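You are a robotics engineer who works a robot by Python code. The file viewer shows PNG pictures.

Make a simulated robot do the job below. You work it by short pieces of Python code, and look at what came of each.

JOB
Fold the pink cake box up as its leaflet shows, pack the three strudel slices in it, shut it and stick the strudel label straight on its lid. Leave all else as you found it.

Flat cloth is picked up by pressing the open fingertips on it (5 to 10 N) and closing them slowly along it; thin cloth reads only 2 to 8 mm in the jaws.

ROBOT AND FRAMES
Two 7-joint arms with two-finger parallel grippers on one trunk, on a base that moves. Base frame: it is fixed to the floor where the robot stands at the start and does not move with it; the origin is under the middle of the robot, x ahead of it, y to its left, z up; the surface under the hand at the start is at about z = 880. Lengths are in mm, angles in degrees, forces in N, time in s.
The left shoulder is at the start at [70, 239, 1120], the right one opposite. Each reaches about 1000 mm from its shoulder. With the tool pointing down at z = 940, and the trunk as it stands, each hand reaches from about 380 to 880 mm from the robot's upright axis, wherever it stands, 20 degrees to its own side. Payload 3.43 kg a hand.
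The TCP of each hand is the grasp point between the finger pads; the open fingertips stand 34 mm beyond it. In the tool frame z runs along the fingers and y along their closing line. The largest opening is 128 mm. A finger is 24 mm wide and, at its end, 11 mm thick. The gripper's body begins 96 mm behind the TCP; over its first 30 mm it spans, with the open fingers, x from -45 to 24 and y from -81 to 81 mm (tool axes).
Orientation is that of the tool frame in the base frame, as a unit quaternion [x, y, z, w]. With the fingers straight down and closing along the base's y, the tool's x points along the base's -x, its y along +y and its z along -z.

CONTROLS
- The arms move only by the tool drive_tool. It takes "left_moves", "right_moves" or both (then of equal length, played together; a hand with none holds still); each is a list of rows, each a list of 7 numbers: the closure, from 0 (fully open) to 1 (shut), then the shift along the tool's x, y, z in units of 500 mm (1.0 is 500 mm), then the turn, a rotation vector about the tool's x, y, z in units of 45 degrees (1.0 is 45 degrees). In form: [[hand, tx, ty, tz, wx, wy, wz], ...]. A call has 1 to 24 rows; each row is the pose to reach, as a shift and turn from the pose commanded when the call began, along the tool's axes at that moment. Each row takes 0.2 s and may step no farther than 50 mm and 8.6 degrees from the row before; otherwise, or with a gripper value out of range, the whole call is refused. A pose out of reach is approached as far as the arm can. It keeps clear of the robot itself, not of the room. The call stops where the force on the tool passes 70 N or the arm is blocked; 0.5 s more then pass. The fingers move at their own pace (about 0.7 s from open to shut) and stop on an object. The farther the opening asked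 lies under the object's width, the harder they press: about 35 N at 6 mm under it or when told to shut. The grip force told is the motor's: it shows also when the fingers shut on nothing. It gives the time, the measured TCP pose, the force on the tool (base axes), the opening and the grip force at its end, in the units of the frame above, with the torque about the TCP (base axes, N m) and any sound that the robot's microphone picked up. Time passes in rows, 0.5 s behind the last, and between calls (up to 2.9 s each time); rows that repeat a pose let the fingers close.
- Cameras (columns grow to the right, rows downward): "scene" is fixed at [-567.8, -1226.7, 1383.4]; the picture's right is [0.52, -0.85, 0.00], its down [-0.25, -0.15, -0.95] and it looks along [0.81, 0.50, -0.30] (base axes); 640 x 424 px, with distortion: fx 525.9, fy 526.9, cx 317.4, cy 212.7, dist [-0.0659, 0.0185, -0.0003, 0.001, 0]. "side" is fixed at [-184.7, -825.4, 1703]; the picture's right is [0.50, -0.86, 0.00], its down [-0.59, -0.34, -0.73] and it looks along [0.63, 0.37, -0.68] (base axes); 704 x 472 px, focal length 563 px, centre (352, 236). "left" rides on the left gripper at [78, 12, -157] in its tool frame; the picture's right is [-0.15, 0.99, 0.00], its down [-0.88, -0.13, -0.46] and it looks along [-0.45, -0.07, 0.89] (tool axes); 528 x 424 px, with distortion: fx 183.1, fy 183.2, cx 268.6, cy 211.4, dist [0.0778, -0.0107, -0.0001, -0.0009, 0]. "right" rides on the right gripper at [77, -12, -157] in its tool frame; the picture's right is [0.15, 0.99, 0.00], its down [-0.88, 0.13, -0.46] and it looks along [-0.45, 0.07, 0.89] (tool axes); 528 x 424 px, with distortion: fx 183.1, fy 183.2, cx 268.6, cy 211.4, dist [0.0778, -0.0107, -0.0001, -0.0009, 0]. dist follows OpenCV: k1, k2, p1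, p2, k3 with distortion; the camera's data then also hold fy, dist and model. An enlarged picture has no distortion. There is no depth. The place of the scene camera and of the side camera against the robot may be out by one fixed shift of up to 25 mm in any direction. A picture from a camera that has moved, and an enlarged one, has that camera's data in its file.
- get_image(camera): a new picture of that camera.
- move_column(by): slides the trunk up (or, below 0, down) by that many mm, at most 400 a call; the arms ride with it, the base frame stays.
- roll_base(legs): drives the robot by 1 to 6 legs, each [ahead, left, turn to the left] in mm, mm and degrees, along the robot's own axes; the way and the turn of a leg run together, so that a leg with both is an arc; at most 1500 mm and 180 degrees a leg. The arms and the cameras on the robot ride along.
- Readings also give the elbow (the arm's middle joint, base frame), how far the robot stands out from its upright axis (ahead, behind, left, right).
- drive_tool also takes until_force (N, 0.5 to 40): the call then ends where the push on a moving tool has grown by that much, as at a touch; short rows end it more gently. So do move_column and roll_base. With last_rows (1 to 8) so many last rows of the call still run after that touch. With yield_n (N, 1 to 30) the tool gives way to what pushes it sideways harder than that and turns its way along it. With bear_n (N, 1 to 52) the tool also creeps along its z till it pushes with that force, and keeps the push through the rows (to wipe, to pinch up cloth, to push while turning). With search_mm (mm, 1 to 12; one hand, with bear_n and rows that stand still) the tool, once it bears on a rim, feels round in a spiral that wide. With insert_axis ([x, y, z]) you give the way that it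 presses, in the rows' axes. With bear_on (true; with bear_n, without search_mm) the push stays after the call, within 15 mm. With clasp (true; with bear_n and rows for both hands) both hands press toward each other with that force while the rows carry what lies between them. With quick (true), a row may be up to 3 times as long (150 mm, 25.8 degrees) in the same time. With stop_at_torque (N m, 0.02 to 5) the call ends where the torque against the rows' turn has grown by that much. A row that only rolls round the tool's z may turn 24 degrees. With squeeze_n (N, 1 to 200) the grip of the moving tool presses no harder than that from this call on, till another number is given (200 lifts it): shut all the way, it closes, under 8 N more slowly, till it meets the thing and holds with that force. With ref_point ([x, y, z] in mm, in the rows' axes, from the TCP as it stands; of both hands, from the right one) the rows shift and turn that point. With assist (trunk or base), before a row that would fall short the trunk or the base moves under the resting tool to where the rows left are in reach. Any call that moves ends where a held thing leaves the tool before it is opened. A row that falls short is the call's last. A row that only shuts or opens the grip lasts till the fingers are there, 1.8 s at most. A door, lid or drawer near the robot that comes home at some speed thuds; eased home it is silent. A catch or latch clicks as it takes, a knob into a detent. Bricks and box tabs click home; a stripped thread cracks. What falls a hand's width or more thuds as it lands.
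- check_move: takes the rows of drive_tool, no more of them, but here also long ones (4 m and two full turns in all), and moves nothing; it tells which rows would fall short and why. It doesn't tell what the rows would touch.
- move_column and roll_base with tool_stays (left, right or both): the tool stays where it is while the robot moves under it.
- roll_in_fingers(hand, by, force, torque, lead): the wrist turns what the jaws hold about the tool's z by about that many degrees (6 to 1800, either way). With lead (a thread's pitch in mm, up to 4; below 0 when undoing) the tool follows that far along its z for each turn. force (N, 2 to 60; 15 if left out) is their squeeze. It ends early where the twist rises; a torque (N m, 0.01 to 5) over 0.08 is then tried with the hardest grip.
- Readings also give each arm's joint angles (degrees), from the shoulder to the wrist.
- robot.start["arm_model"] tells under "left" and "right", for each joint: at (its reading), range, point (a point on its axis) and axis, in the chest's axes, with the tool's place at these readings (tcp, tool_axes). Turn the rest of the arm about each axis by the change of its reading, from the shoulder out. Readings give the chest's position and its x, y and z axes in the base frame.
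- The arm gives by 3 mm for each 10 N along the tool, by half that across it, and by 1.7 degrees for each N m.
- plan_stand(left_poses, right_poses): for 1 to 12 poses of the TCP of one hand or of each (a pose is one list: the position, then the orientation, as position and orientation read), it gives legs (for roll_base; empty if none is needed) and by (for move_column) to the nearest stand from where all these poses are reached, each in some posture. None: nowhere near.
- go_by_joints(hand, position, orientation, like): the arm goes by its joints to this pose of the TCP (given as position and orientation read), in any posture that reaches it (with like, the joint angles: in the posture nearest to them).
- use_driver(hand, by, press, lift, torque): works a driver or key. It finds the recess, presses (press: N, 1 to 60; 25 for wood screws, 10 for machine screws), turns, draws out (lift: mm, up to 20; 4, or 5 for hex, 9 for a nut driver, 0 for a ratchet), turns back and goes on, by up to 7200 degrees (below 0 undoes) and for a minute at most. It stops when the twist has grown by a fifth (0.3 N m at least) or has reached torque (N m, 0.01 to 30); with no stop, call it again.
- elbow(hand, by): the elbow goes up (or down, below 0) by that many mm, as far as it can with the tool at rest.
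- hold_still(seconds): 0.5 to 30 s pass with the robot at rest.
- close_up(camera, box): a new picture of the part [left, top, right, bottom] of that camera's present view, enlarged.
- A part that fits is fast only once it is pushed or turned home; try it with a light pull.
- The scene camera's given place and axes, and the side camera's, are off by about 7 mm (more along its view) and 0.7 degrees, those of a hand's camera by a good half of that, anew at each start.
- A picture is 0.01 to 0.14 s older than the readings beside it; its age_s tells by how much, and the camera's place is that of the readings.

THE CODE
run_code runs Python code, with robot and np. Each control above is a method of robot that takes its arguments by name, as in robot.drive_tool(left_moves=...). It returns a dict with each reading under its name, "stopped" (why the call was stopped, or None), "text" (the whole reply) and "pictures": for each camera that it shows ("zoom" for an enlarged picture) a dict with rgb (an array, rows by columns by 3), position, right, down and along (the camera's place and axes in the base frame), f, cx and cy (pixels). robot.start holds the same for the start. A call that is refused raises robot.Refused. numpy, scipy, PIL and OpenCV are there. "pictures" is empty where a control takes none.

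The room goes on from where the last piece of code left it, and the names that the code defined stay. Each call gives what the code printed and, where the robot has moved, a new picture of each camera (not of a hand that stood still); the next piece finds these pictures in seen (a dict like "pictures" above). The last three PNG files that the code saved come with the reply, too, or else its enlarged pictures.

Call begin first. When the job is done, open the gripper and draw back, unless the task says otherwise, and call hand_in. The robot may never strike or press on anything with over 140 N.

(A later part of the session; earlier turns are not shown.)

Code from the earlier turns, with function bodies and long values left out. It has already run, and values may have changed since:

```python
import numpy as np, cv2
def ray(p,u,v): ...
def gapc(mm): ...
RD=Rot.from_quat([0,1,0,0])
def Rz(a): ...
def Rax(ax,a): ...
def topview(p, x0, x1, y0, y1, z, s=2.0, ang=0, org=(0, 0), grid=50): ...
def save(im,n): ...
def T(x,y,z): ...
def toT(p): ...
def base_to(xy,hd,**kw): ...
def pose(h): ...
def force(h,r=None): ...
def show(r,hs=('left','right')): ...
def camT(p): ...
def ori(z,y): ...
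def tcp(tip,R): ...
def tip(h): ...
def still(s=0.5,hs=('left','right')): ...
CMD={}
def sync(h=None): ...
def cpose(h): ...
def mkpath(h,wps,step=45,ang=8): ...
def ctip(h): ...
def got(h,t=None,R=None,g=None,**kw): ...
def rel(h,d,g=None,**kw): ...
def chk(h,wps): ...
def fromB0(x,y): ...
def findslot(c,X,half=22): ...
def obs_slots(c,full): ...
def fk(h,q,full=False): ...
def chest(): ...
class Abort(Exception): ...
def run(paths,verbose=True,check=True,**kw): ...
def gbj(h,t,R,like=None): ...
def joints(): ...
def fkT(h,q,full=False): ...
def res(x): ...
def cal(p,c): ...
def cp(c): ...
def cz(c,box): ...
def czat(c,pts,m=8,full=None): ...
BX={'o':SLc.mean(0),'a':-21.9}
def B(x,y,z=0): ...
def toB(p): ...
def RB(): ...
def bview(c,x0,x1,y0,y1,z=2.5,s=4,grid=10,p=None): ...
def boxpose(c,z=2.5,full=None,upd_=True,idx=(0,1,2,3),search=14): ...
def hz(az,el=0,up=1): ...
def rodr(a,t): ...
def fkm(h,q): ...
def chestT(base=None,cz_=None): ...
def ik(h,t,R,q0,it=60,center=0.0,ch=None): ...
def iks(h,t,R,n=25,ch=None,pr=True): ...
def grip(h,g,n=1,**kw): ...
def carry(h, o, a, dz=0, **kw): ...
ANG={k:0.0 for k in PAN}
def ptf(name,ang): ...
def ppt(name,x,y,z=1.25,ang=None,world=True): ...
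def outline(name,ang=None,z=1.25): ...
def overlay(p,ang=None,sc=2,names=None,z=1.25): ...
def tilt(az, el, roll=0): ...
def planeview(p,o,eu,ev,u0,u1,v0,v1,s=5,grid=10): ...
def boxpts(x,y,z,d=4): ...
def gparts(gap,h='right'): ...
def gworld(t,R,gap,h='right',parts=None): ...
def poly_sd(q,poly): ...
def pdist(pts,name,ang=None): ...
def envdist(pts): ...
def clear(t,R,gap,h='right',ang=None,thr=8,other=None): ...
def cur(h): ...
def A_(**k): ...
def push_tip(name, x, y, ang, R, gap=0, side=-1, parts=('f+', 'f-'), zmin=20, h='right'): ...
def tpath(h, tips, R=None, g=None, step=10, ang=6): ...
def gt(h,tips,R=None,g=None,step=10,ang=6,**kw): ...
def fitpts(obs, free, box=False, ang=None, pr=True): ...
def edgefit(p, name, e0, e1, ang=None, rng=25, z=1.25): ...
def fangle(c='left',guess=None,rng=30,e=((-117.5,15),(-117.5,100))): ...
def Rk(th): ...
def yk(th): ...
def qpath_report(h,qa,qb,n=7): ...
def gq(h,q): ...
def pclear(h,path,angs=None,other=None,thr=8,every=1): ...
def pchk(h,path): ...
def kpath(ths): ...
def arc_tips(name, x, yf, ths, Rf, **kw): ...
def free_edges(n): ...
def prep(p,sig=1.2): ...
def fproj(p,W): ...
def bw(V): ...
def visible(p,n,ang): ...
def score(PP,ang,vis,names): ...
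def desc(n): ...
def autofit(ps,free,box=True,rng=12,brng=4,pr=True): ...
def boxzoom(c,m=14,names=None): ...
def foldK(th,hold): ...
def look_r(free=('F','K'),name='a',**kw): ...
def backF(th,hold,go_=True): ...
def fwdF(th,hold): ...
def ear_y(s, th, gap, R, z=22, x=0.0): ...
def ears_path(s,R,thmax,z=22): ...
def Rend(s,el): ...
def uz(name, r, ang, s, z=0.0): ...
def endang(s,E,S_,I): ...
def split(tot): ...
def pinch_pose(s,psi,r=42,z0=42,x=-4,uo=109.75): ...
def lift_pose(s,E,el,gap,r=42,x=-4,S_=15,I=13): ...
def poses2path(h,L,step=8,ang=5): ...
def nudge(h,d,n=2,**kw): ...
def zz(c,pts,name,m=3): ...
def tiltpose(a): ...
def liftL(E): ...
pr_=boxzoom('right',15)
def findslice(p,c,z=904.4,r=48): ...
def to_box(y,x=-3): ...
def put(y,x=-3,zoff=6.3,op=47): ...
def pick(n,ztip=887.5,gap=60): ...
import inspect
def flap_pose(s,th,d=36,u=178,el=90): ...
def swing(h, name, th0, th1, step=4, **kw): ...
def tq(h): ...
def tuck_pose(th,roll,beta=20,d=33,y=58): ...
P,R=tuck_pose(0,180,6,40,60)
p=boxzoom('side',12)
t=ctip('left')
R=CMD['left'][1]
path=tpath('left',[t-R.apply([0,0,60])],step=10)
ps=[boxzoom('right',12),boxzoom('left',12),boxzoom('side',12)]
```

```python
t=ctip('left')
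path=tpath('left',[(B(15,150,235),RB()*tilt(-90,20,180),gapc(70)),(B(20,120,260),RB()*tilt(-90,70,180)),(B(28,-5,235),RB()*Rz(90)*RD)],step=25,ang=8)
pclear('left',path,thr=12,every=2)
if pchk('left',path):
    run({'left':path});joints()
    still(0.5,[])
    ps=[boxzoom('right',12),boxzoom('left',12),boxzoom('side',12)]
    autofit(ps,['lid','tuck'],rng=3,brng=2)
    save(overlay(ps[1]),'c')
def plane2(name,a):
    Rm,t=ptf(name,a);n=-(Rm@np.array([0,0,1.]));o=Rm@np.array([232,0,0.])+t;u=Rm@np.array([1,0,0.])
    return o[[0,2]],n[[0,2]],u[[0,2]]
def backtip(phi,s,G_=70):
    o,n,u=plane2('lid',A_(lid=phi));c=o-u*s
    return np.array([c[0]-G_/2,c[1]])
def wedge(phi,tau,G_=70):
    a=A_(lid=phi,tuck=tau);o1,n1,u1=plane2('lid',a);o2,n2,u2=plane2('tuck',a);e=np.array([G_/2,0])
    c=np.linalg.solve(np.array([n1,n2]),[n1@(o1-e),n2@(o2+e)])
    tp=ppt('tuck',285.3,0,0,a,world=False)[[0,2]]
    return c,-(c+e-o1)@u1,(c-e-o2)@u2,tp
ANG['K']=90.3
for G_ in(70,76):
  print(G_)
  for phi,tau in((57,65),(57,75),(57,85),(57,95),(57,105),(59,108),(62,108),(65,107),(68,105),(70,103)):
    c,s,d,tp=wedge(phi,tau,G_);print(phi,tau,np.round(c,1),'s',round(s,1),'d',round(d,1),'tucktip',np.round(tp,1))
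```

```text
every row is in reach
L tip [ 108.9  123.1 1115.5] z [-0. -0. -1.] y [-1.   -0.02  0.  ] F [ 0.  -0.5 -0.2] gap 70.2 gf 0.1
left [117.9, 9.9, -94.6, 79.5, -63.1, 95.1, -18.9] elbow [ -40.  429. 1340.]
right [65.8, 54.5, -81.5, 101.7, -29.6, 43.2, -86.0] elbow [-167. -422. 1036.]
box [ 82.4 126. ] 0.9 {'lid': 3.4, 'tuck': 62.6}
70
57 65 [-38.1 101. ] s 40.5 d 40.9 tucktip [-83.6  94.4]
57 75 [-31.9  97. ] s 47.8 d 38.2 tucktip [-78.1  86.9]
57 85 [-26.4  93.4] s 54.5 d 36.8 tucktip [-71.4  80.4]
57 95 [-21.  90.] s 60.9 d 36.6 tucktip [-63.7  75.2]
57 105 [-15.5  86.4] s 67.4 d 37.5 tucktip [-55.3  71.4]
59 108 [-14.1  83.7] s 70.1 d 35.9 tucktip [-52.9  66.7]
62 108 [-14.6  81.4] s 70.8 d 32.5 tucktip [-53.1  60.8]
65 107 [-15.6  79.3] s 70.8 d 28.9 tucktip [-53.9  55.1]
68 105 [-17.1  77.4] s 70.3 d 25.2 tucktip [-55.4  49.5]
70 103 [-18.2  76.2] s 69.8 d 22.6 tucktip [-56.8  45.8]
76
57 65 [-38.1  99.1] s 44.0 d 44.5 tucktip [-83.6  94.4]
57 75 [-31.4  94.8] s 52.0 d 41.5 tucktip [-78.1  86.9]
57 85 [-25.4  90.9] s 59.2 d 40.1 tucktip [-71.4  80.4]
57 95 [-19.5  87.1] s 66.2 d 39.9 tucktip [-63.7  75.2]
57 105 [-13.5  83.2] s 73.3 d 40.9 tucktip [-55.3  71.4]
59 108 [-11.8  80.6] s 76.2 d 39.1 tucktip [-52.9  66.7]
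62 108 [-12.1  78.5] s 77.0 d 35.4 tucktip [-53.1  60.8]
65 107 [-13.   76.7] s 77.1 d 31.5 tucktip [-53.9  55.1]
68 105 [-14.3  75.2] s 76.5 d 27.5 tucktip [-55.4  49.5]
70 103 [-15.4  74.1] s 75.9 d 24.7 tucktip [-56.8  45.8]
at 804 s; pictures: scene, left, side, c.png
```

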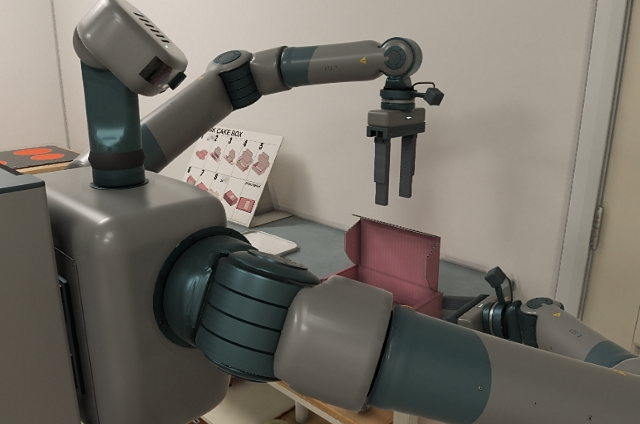

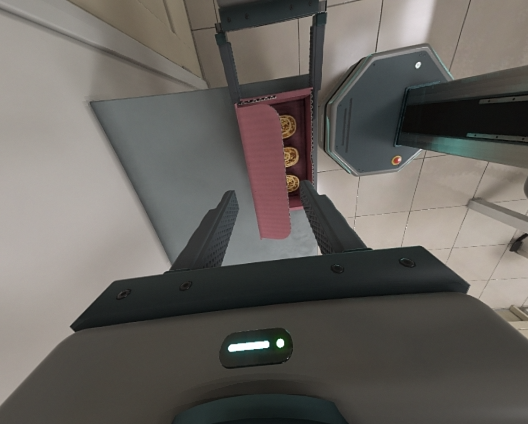

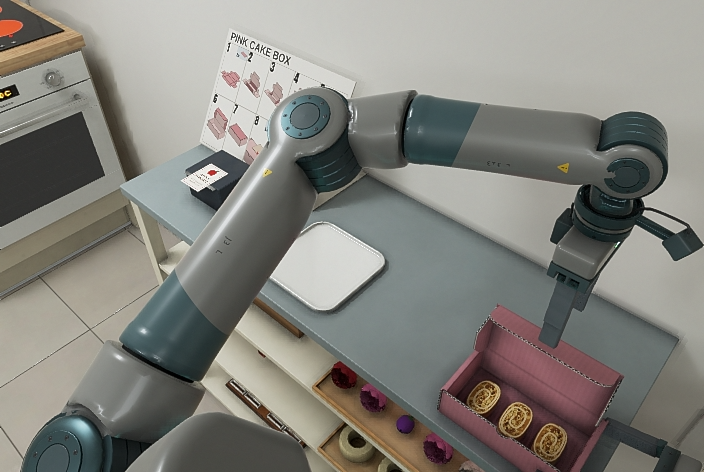

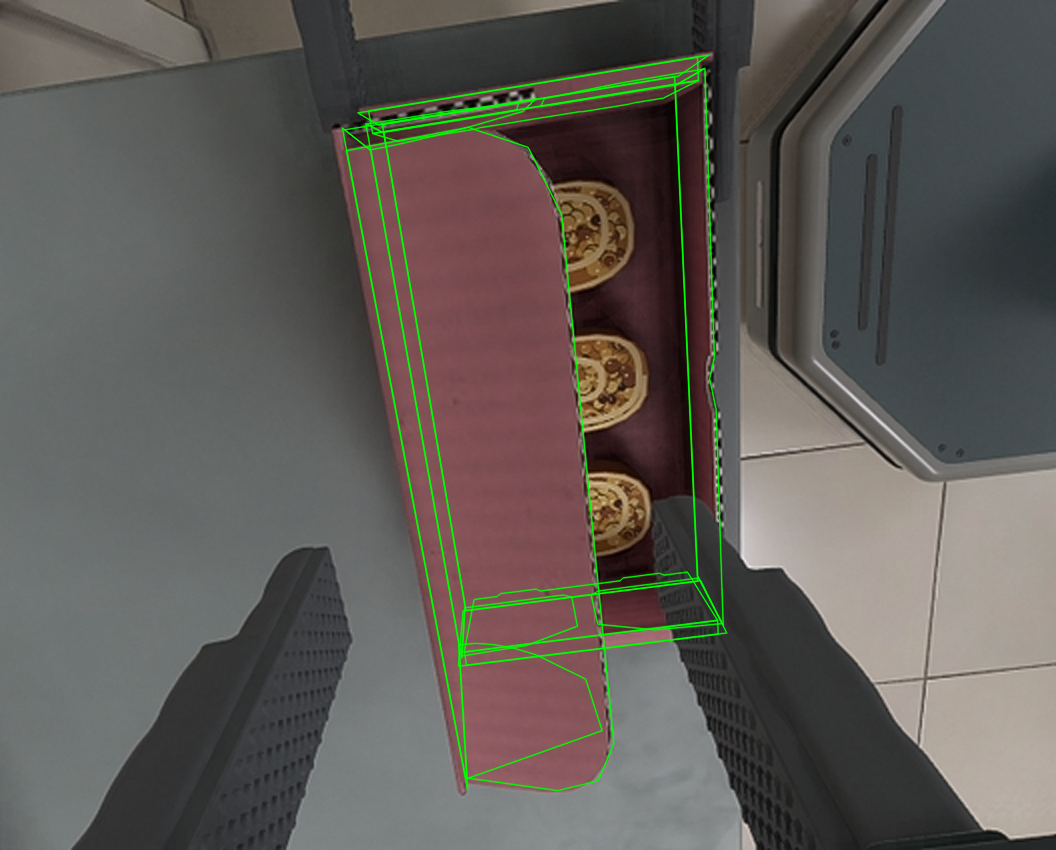

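```python
GW=72;YW=-5
def wedge2(phi,tau,d,G_=GW):
    a=A_(lid=phi,tuck=tau);o1,n1,u1=plane2('lid',a);o2,n2,u2=plane2('tuck',a)
    f=o2+u2*d
    from scipy.optimize import brentq
    al=brentq(lambda al:n1@(f+G_*np.array([np.cos(al),np.sin(al)])-o1),-0.8,0.8)
    e=np.array([np.cos(al),np.sin(al)]);b=f+G_*e
    return (f+b)/2,np.degrees(al),-(b-o1)@u1
def Rw(al): return RB()*Rax([0,1,0],-al)*Rz(90)*RD
def wp(c,al=0): return (B(c[0],YW,c[1]),Rw(al))
print(Rw(10).apply([0,0,1]),Rw(10).apply([0,1,0]))
for phi,tau,d in((57,65,42),(57,85,39),(57,105,38),(59,108,38),(62,108,37.5),(65,107,37),(67,105,36.5)):
    c,al,s=wedge2(phi,tau,d);print(phi,tau,np.round(c,1),round(al,1),round(s,1),clear(*wp(c,al),GW,'left',A_(lid=phi,tuck=tau),thr=9,other=cur('right')))
c0=backtip(3,20,GW)
gt('left',[(B(c0[0]+7,YW,215),Rw(0),gapc(GW)),B(c0[0]+7,YW,c0[1])],step=12)
for phi in(10,20,30,42): print(phi,clear(*wp(backtip(phi,20,GW)),GW,'left',A_(lid=phi),thr=9))
r=gt('left',[wp(backtip(phi,20,GW)) for phi in(5,12,20,28,35,42)],step=5,until_force=7)
ANG['lid']=42
still(0.5)
ps=[boxzoom('right',12),boxzoom('left',12),boxzoom('side',12)]
autofit(ps,['lid','tuck'],rng=5,box=False)
save(overlay(ps[1]),'a');save(overlay(ps[2]),'b');save(overlay(ps[0]),'c')
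```

```text
[ 0.17  0.   -0.98] [-0.98 -0.02 -0.17]
57 65 [-38.  100.4] -0.1 41.8 f+/tuck:0.0 f-/lid:0.0
57 85 [-26.7  92.4] 1.0 55.2 f+/tuck:0.0 f-/lid:0.0
57 105 [-14.6  85.6] -0.6 69.6 f+/tuck:0.0 f-/lid:0.0
59 108 [-13.5  82.2] 0.9 71.8 f+/tuck:0.0 f-/lid:0.0
62 108 [-14.5  78.6] 3.5 72.0 f+/tuck:0.0 f-/lid:0.0
65 107 [-15.9  75.2] 6.2 71.4 f+/tuck:0.0 f-/lid:0.0
67 105 [-17.6  73.2] 8.1 70.1 f+/F:7.5 f+/tuck:0.0 f-/lid:0.0
L tip [ 108.6  122.  1033.8] z [-0. -0. -1.] y [-1.   -0.02  0.  ] F [-0.4  0.2 -0.1] gap 72.2 gf 0.1
10 f-/lid:0.0 f-/tuck:4.5
20 f-/lid:0.0 f-/tuck:8.0
30 f+/tuck:7.5 f-/lid:0.0
42 f+/tuck:5.8 f-/lid:0.0
L tip [  44.2  119.6 1011.5] z [ 0.01  0.   -1.  ] y [-1.   -0.01 -0.01] F [ 1.5 -0.3  2.3] gap 72.1 gf 0.8
L tip [  43.7  119.5 1011.2] z [ 0.01  0.   -1.  ] y [-1.   -0.01 -0.01] F [1.9 0.3 1.4] gap 72.1 gf 0.8
R tip [ 80.8  60.2 904.3] z [-0.02  0.96 -0.26] y [1.   0.02 0.  ] F [-1.3  0.8 -1. ] gap 120.2 gf 7.7
box [ 82.4 126. ] 0.9 {'lid': 42.4, 'tuck': 55.3}
at 811 s; pictures: scene, left, side, a.png, b.png, c.png
```

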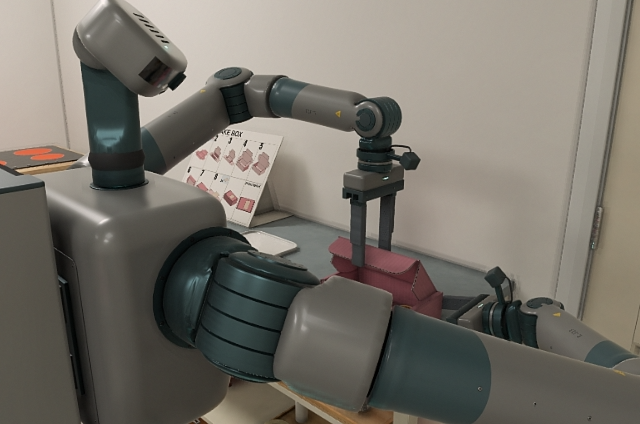

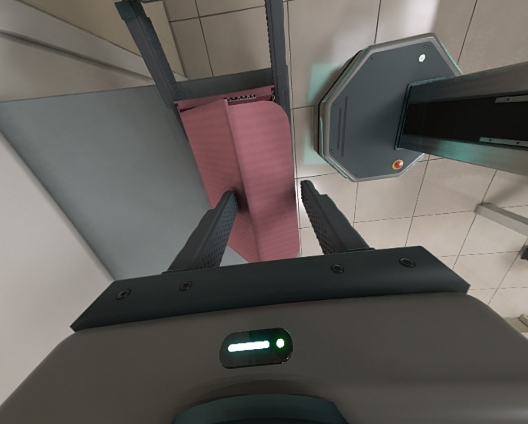

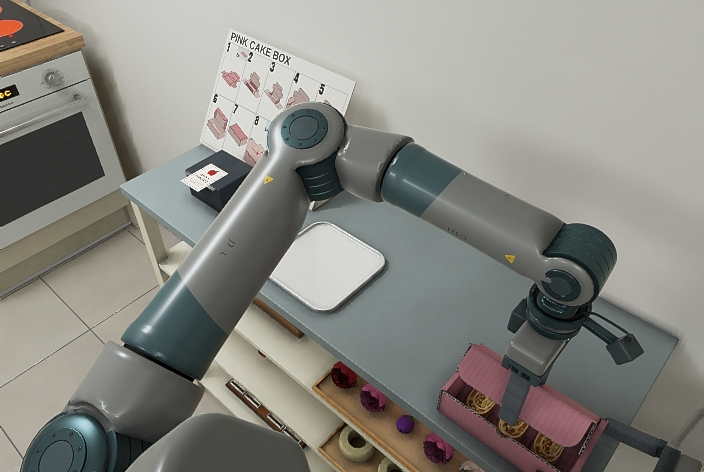

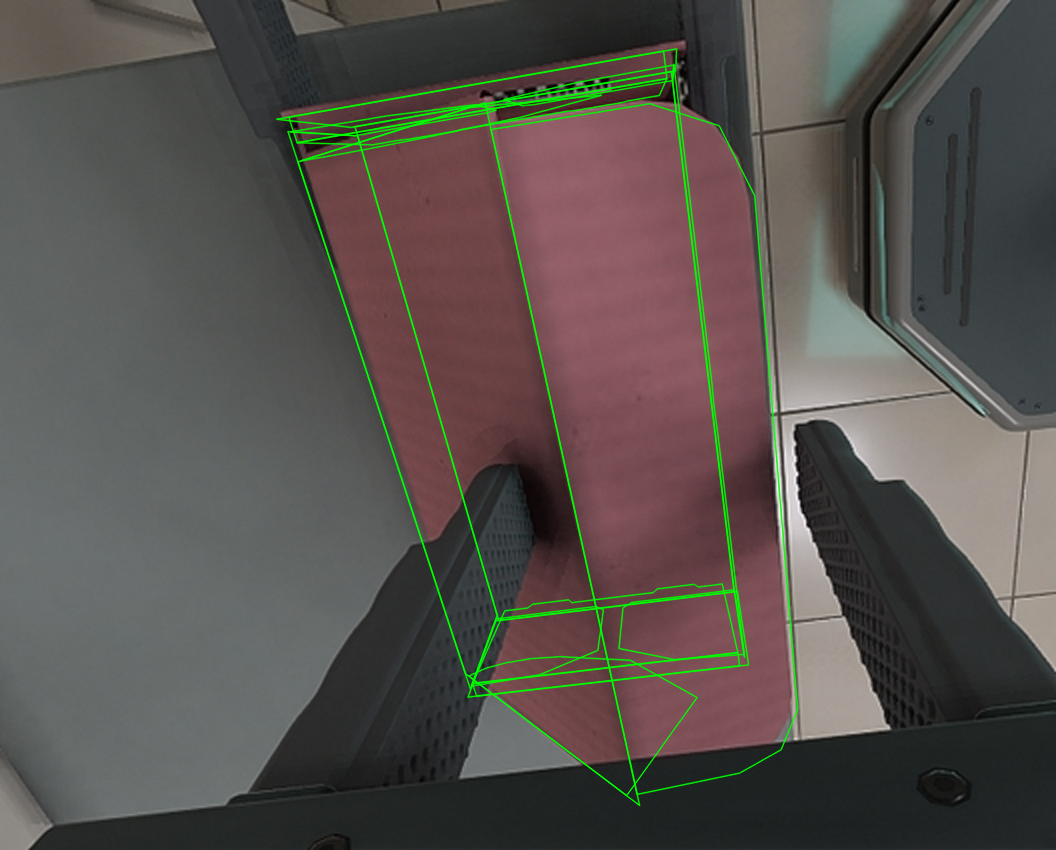

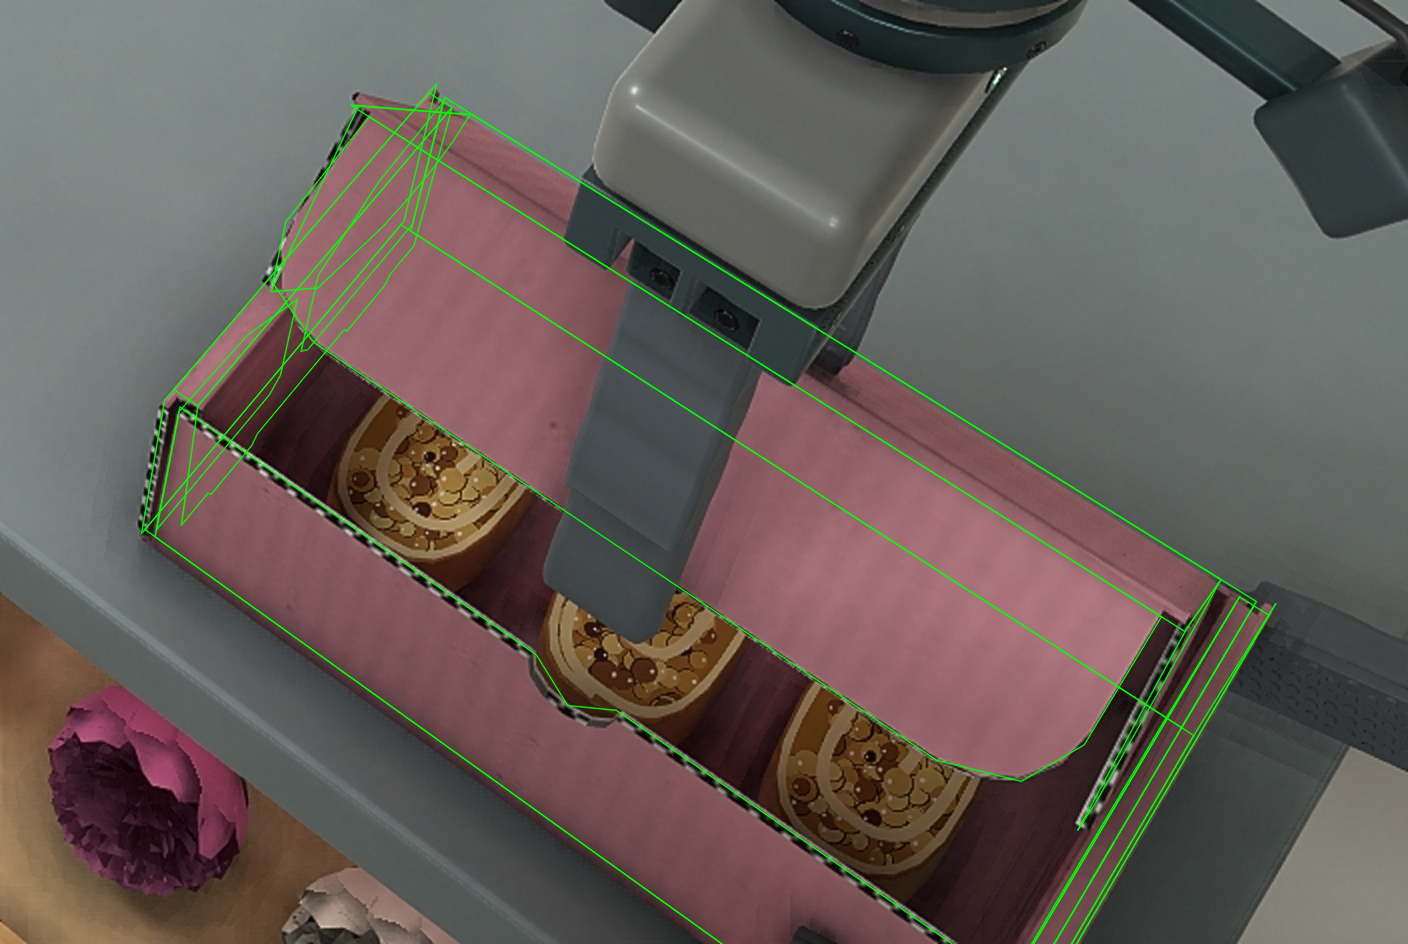

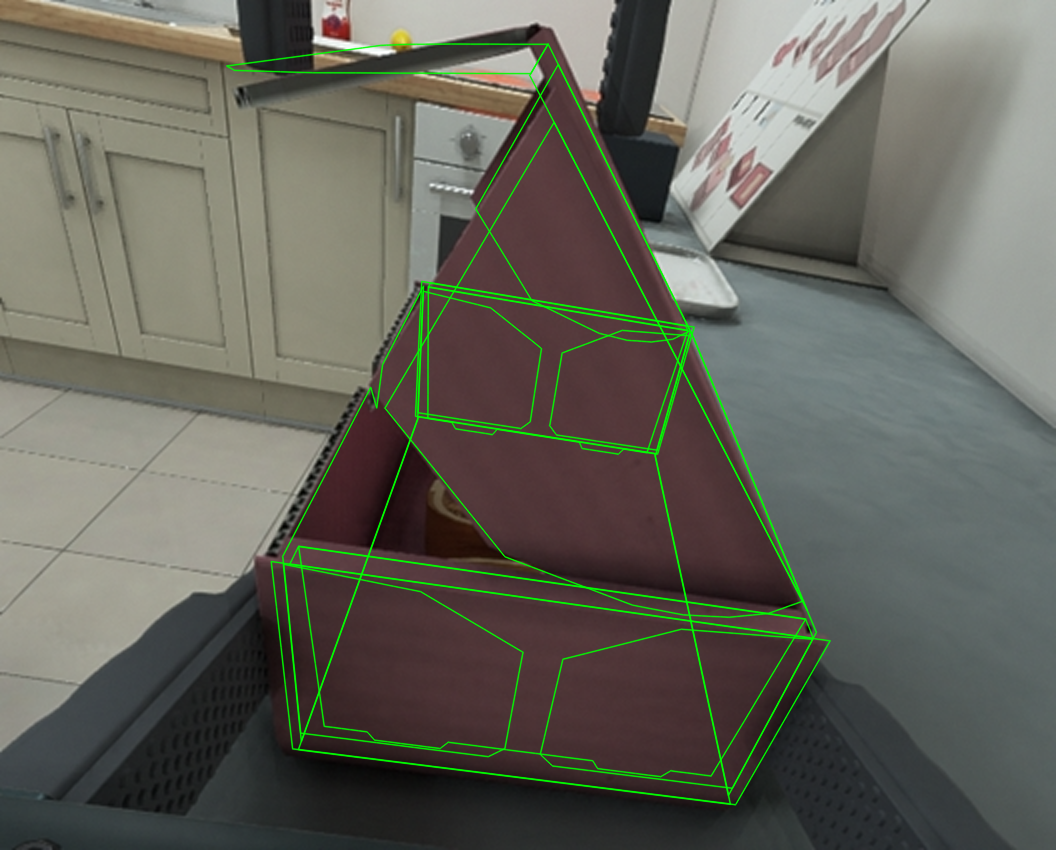

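```python
ANG.update(tuck=65,lid=41);BX['o'][0]-=1.7
autofit(ps,['lid','tuck'],rng=3,brng=1.5)
r=gt('left',[wp(backtip(phi,s_,GW)) for phi,s_ in((47,20),(52,22),(57,26))],step=4,until_force=6)
ANG['lid']=56
still(0.5)
ps=[cz('right',[170,0,400,245]),boxzoom('left',12),boxzoom('side',12)]
autofit(ps,['lid','tuck'],rng=3,brng=1.5)
save(overlay(ps[1]),'a');save(overlay(ps[2]),'b');save(overlay(ps[0]),'c')
```

```text
box [ 80.8 125.5] 0.9 {'lid': 41.1, 'tuck': 60.5}
L tip [ 29.2 119.3 990.4] z [ 0.01  0.   -1.  ] y [-1.   -0.01 -0.01] F [-0.8  0.3  3. ] gap 71.9 gf 0.0
L tip [ 29.2 119.3 990.2] z [ 0.01  0.   -1.  ] y [-1.   -0.01 -0.01] F [ 0.2 -0.7  3.3] gap 71.9 gf 0.0
R tip [ 80.9  60.1 904.2] z [-0.02  0.96 -0.26] y [ 1.    0.02 -0.  ] F [-0.1 -0.3  0.5] gap 120.2 gf 7.8
box [ 81.2 125.2] 0.4 {'lid': 57.0, 'tuck': 61.6}
at 814 s; pictures: scene, left, side, a.png, b.png, c.png
```

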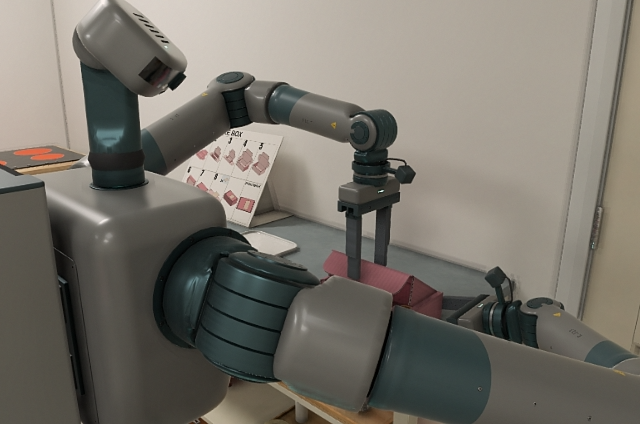

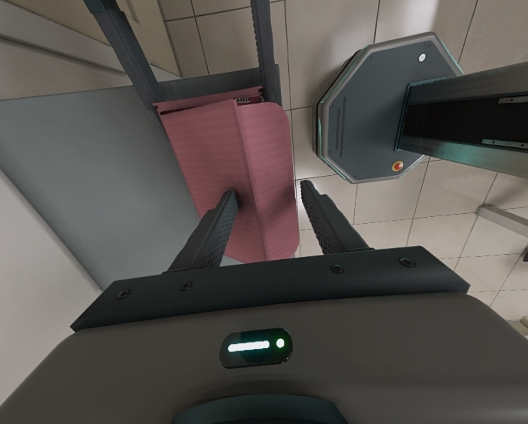

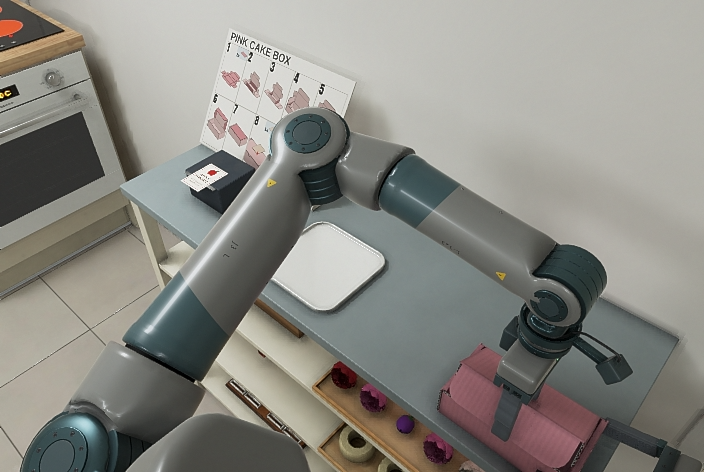

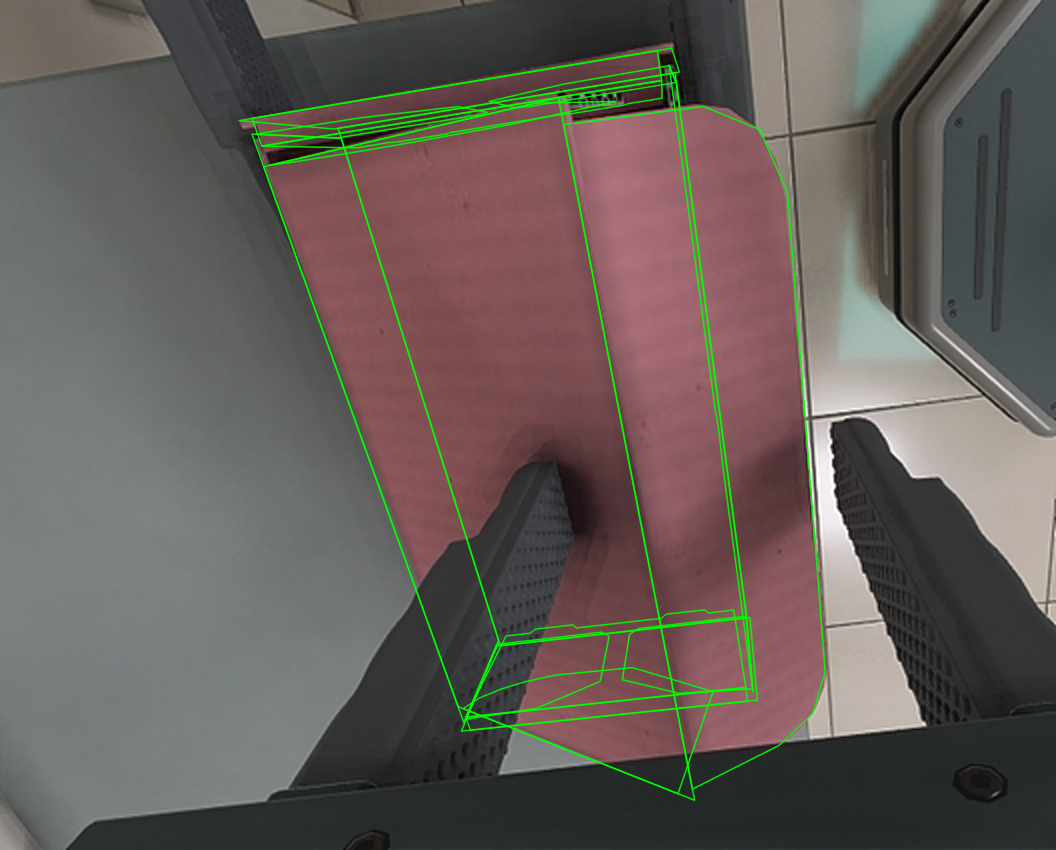

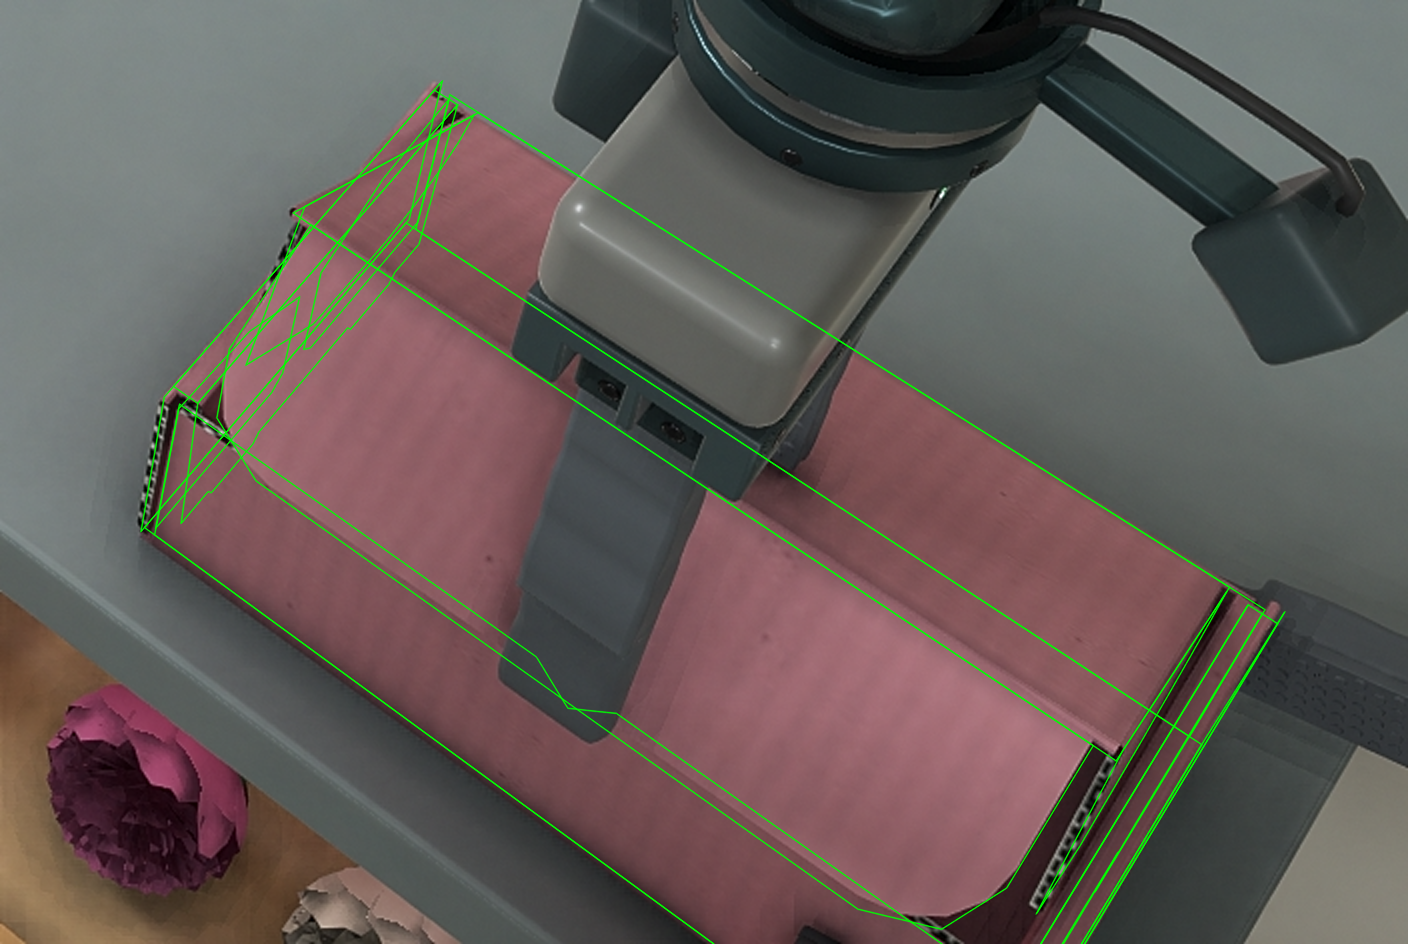

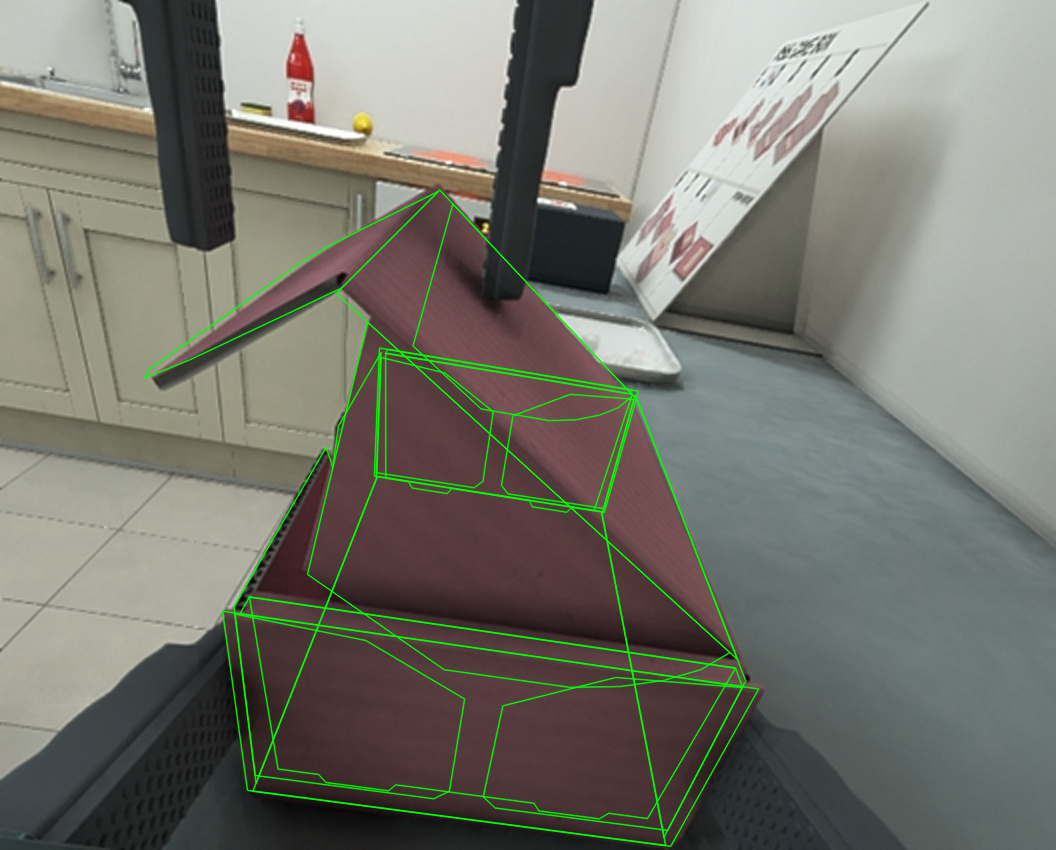

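```python
BX['a']=0.8;BX['o'][:]=[80.8,125.5]
W=[wp(backtip(57,34,GW))]+[wp(*wedge2(phi,tau,d)[:2]) for phi,tau,d in((57,65,42),(57,75,40),(57,88,39))]
r=gt('left',W,step=3.5)
ANG.update(lid=56,tuck=86)
still(0.5)
ps=[cz('right',[170,0,400,245]),boxzoom('left',12),boxzoom('side',12)]
autofit(ps,['lid','tuck'],rng=4,brng=1.5)
print(toB(tip('left')),toB(W[-1][0]))
save(overlay(ps[1]),'a');save(overlay(ps[0]),'c')
```

```text
L tip [ 54.4 120.5 971.4] z [ 0.02  0.   -1.  ] y [-1.   -0.01 -0.02] F [-2.7  0.6  1.4] gap 72.2 gf 1.6
L tip [ 54.6 120.4 971.6] z [ 0.02  0.   -1.  ] y [-1.   -0.01 -0.02] F [-1.7  0.8  1.9] gap 72.2 gf 1.1
R tip [ 81.7  60.1 904.3] z [-0.01  0.97 -0.26] y [1.   0.01 0.  ] F [ 1.3 -0.7 -0.1] gap 120.2 gf 8.0
box [ 81.7 126.2] 0.7 {'lid': 59.5, 'tuck': 82.2}
[-27.17  -5.4   91.21] [-25.98  -5.7   91.22]
at 817 s; pictures: scene, left, side, a.png, c.png
```

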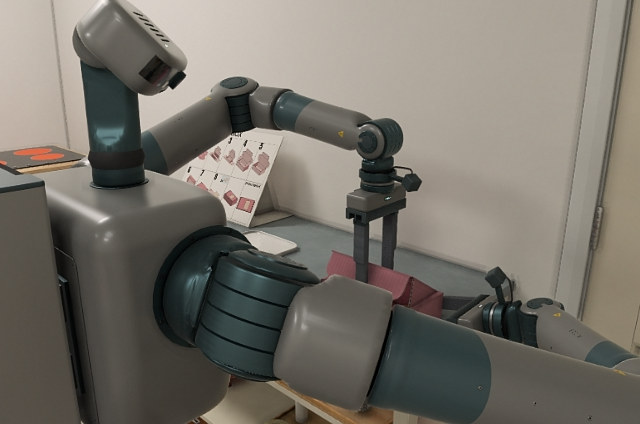

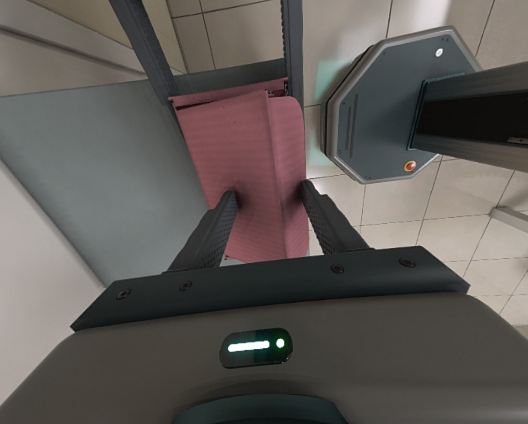

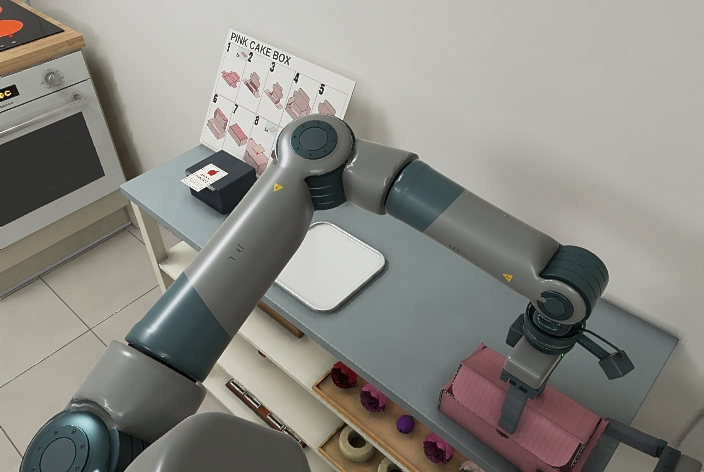

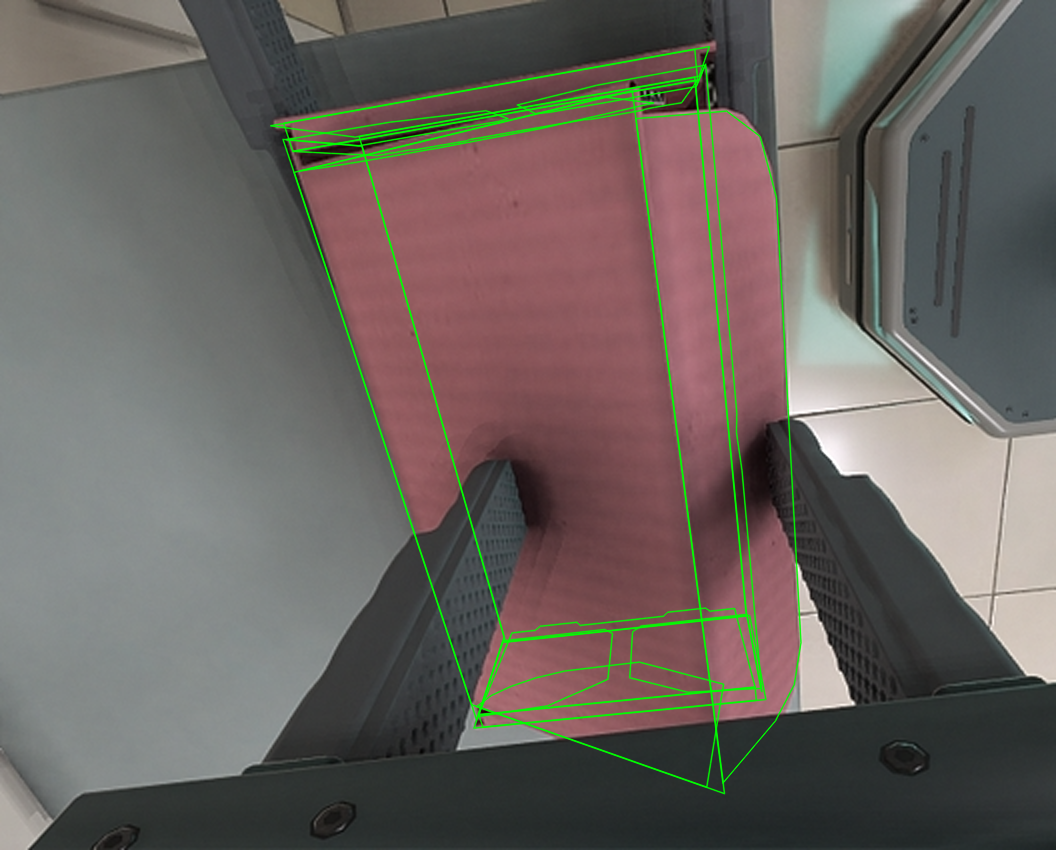

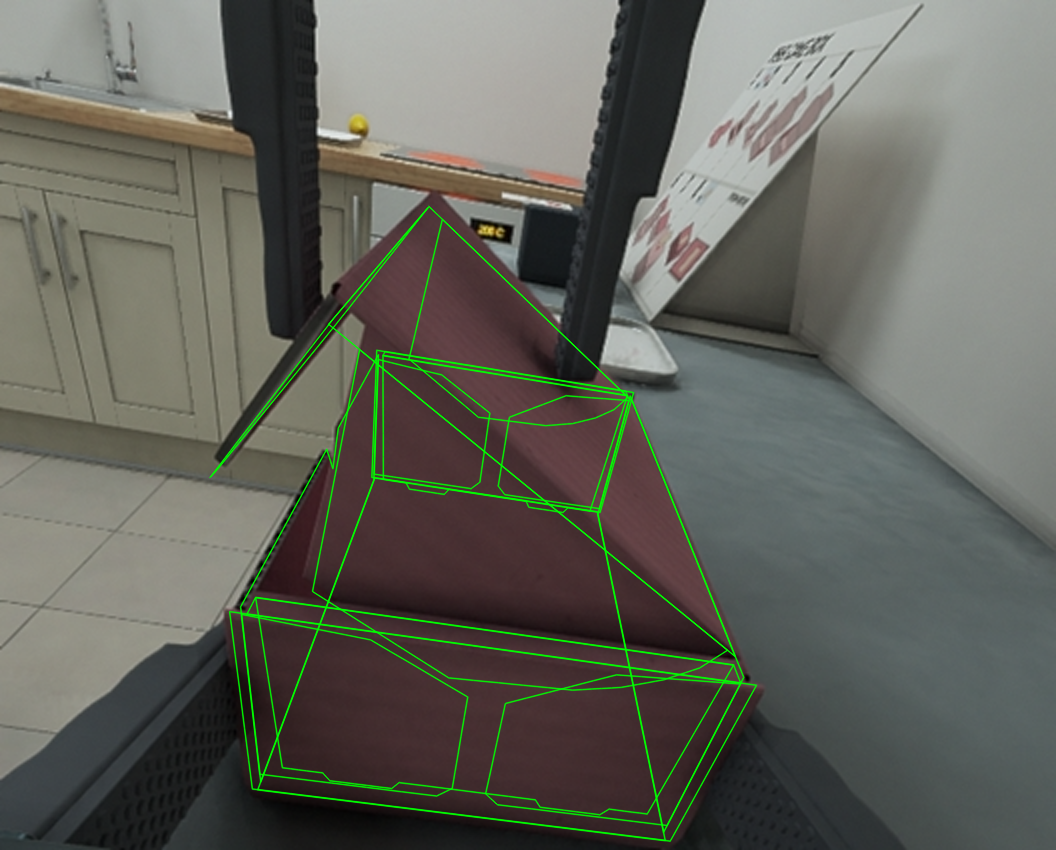

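```python
def ony(p,uv,y):
    d=RB().inv().apply(ray(p,uv));o=toB(p['position']);d=np.ravel(d);return o+d*(y-o[1])/d[1]
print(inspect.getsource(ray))
print('ridge',ony(ps[0],(336/2-.25,287/2-.25),-97.3),'tip',ony(ps[0],(221/2-.25,462/2-.25),-76))
ANG.update(lid=57,tuck=84)
print(ppt('lid',232,-97.3,world=False),ppt('tuck',285.3,-72,world=False))
def W2(L,dx=1.5): 
    out=[]
    for phi,tau,d in L:
        c,al,s=wedge2(phi,tau,d);out.append(wp(c+[dx,0],al))
    return out
W=W2(((57,98,38.5),(58,105,38),(60,107.5,38)))
r=gt('left',W,step=3)
ANG.update(lid=59.5,tuck=106)
pr_=cz('right',[190,40,330,190]);save(overlay(pr_,names=['F','tuck','lid']),'c')
pl_=boxzoom('left',12);save(overlay(pl_,names=['F','tuck','lid']),'a')
print(toB(tip('left')),toB(W[-1][0]))
```

```text
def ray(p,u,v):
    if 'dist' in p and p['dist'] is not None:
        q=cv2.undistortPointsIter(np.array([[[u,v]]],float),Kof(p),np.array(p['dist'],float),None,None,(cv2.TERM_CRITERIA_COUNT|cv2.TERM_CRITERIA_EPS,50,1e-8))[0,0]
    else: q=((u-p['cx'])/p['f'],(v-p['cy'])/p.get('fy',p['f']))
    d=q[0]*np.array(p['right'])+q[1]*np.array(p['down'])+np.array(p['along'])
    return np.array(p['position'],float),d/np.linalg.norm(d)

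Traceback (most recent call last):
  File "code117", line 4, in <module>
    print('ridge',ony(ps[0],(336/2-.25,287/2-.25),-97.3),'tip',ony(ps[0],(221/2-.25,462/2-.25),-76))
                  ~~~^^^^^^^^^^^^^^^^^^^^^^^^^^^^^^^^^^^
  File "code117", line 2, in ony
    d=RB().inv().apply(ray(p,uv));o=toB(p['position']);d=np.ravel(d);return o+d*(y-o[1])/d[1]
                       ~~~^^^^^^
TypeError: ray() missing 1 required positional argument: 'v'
at 817 s; pictures: none, as the robot has not moved
```

```python
def ony(p,uv,y):
    o,d=ray(p,*uv);d=RB().inv().apply(d);o=toB(o);return o+d*(y-o[1])/d[1]
print('ridge',ony(ps[0],(336/2-.25,287/2-.25),-97.3),'tip',ony(ps[0],(221/2-.25,462/2-.25),-76))
ANG.update(lid=57,tuck=84)
print(ppt('lid',232,-97.3,world=False),ppt('tuck',285.3,-72,world=False))
def W2(L,dx=1.5): 
    out=[]
    for phi,tau,d in L:
        c,al,s=wedge2(phi,tau,d);out.append(wp(c+[dx,0],al))
    return out
W=W2(((57,98,38.5),(58,105,38),(60,107.5,38)))
r=gt('left',W,step=3)
ANG.update(lid=59.5,tuck=106)
pr_=cz('right',[190,40,330,190]);save(overlay(pr_,names=['F','tuck','lid']),'c')
pl_=boxzoom('left',12);save(overlay(pl_,names=['F','tuck','lid']),'a')
print(toB(tip('left')),toB(W[-1][0]))
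```

```text
ridge [-39.1  -97.3  123.37] tip [-70.37 -76.    79.55]
[-37.86 -97.3  121.81] [-71.19 -72.    80.21]
L tip [ 67.8 120.6 963.1] z [ 0.03  0.   -1.  ] y [-1.   -0.01 -0.03] F [-3.9 -0.4  2.8] gap 72.5 gf 1.8
[-13.91  -5.42  82.72] [-12.74  -5.    81.08]
at 819 s; pictures: scene, left, side, c.png, a.png
```

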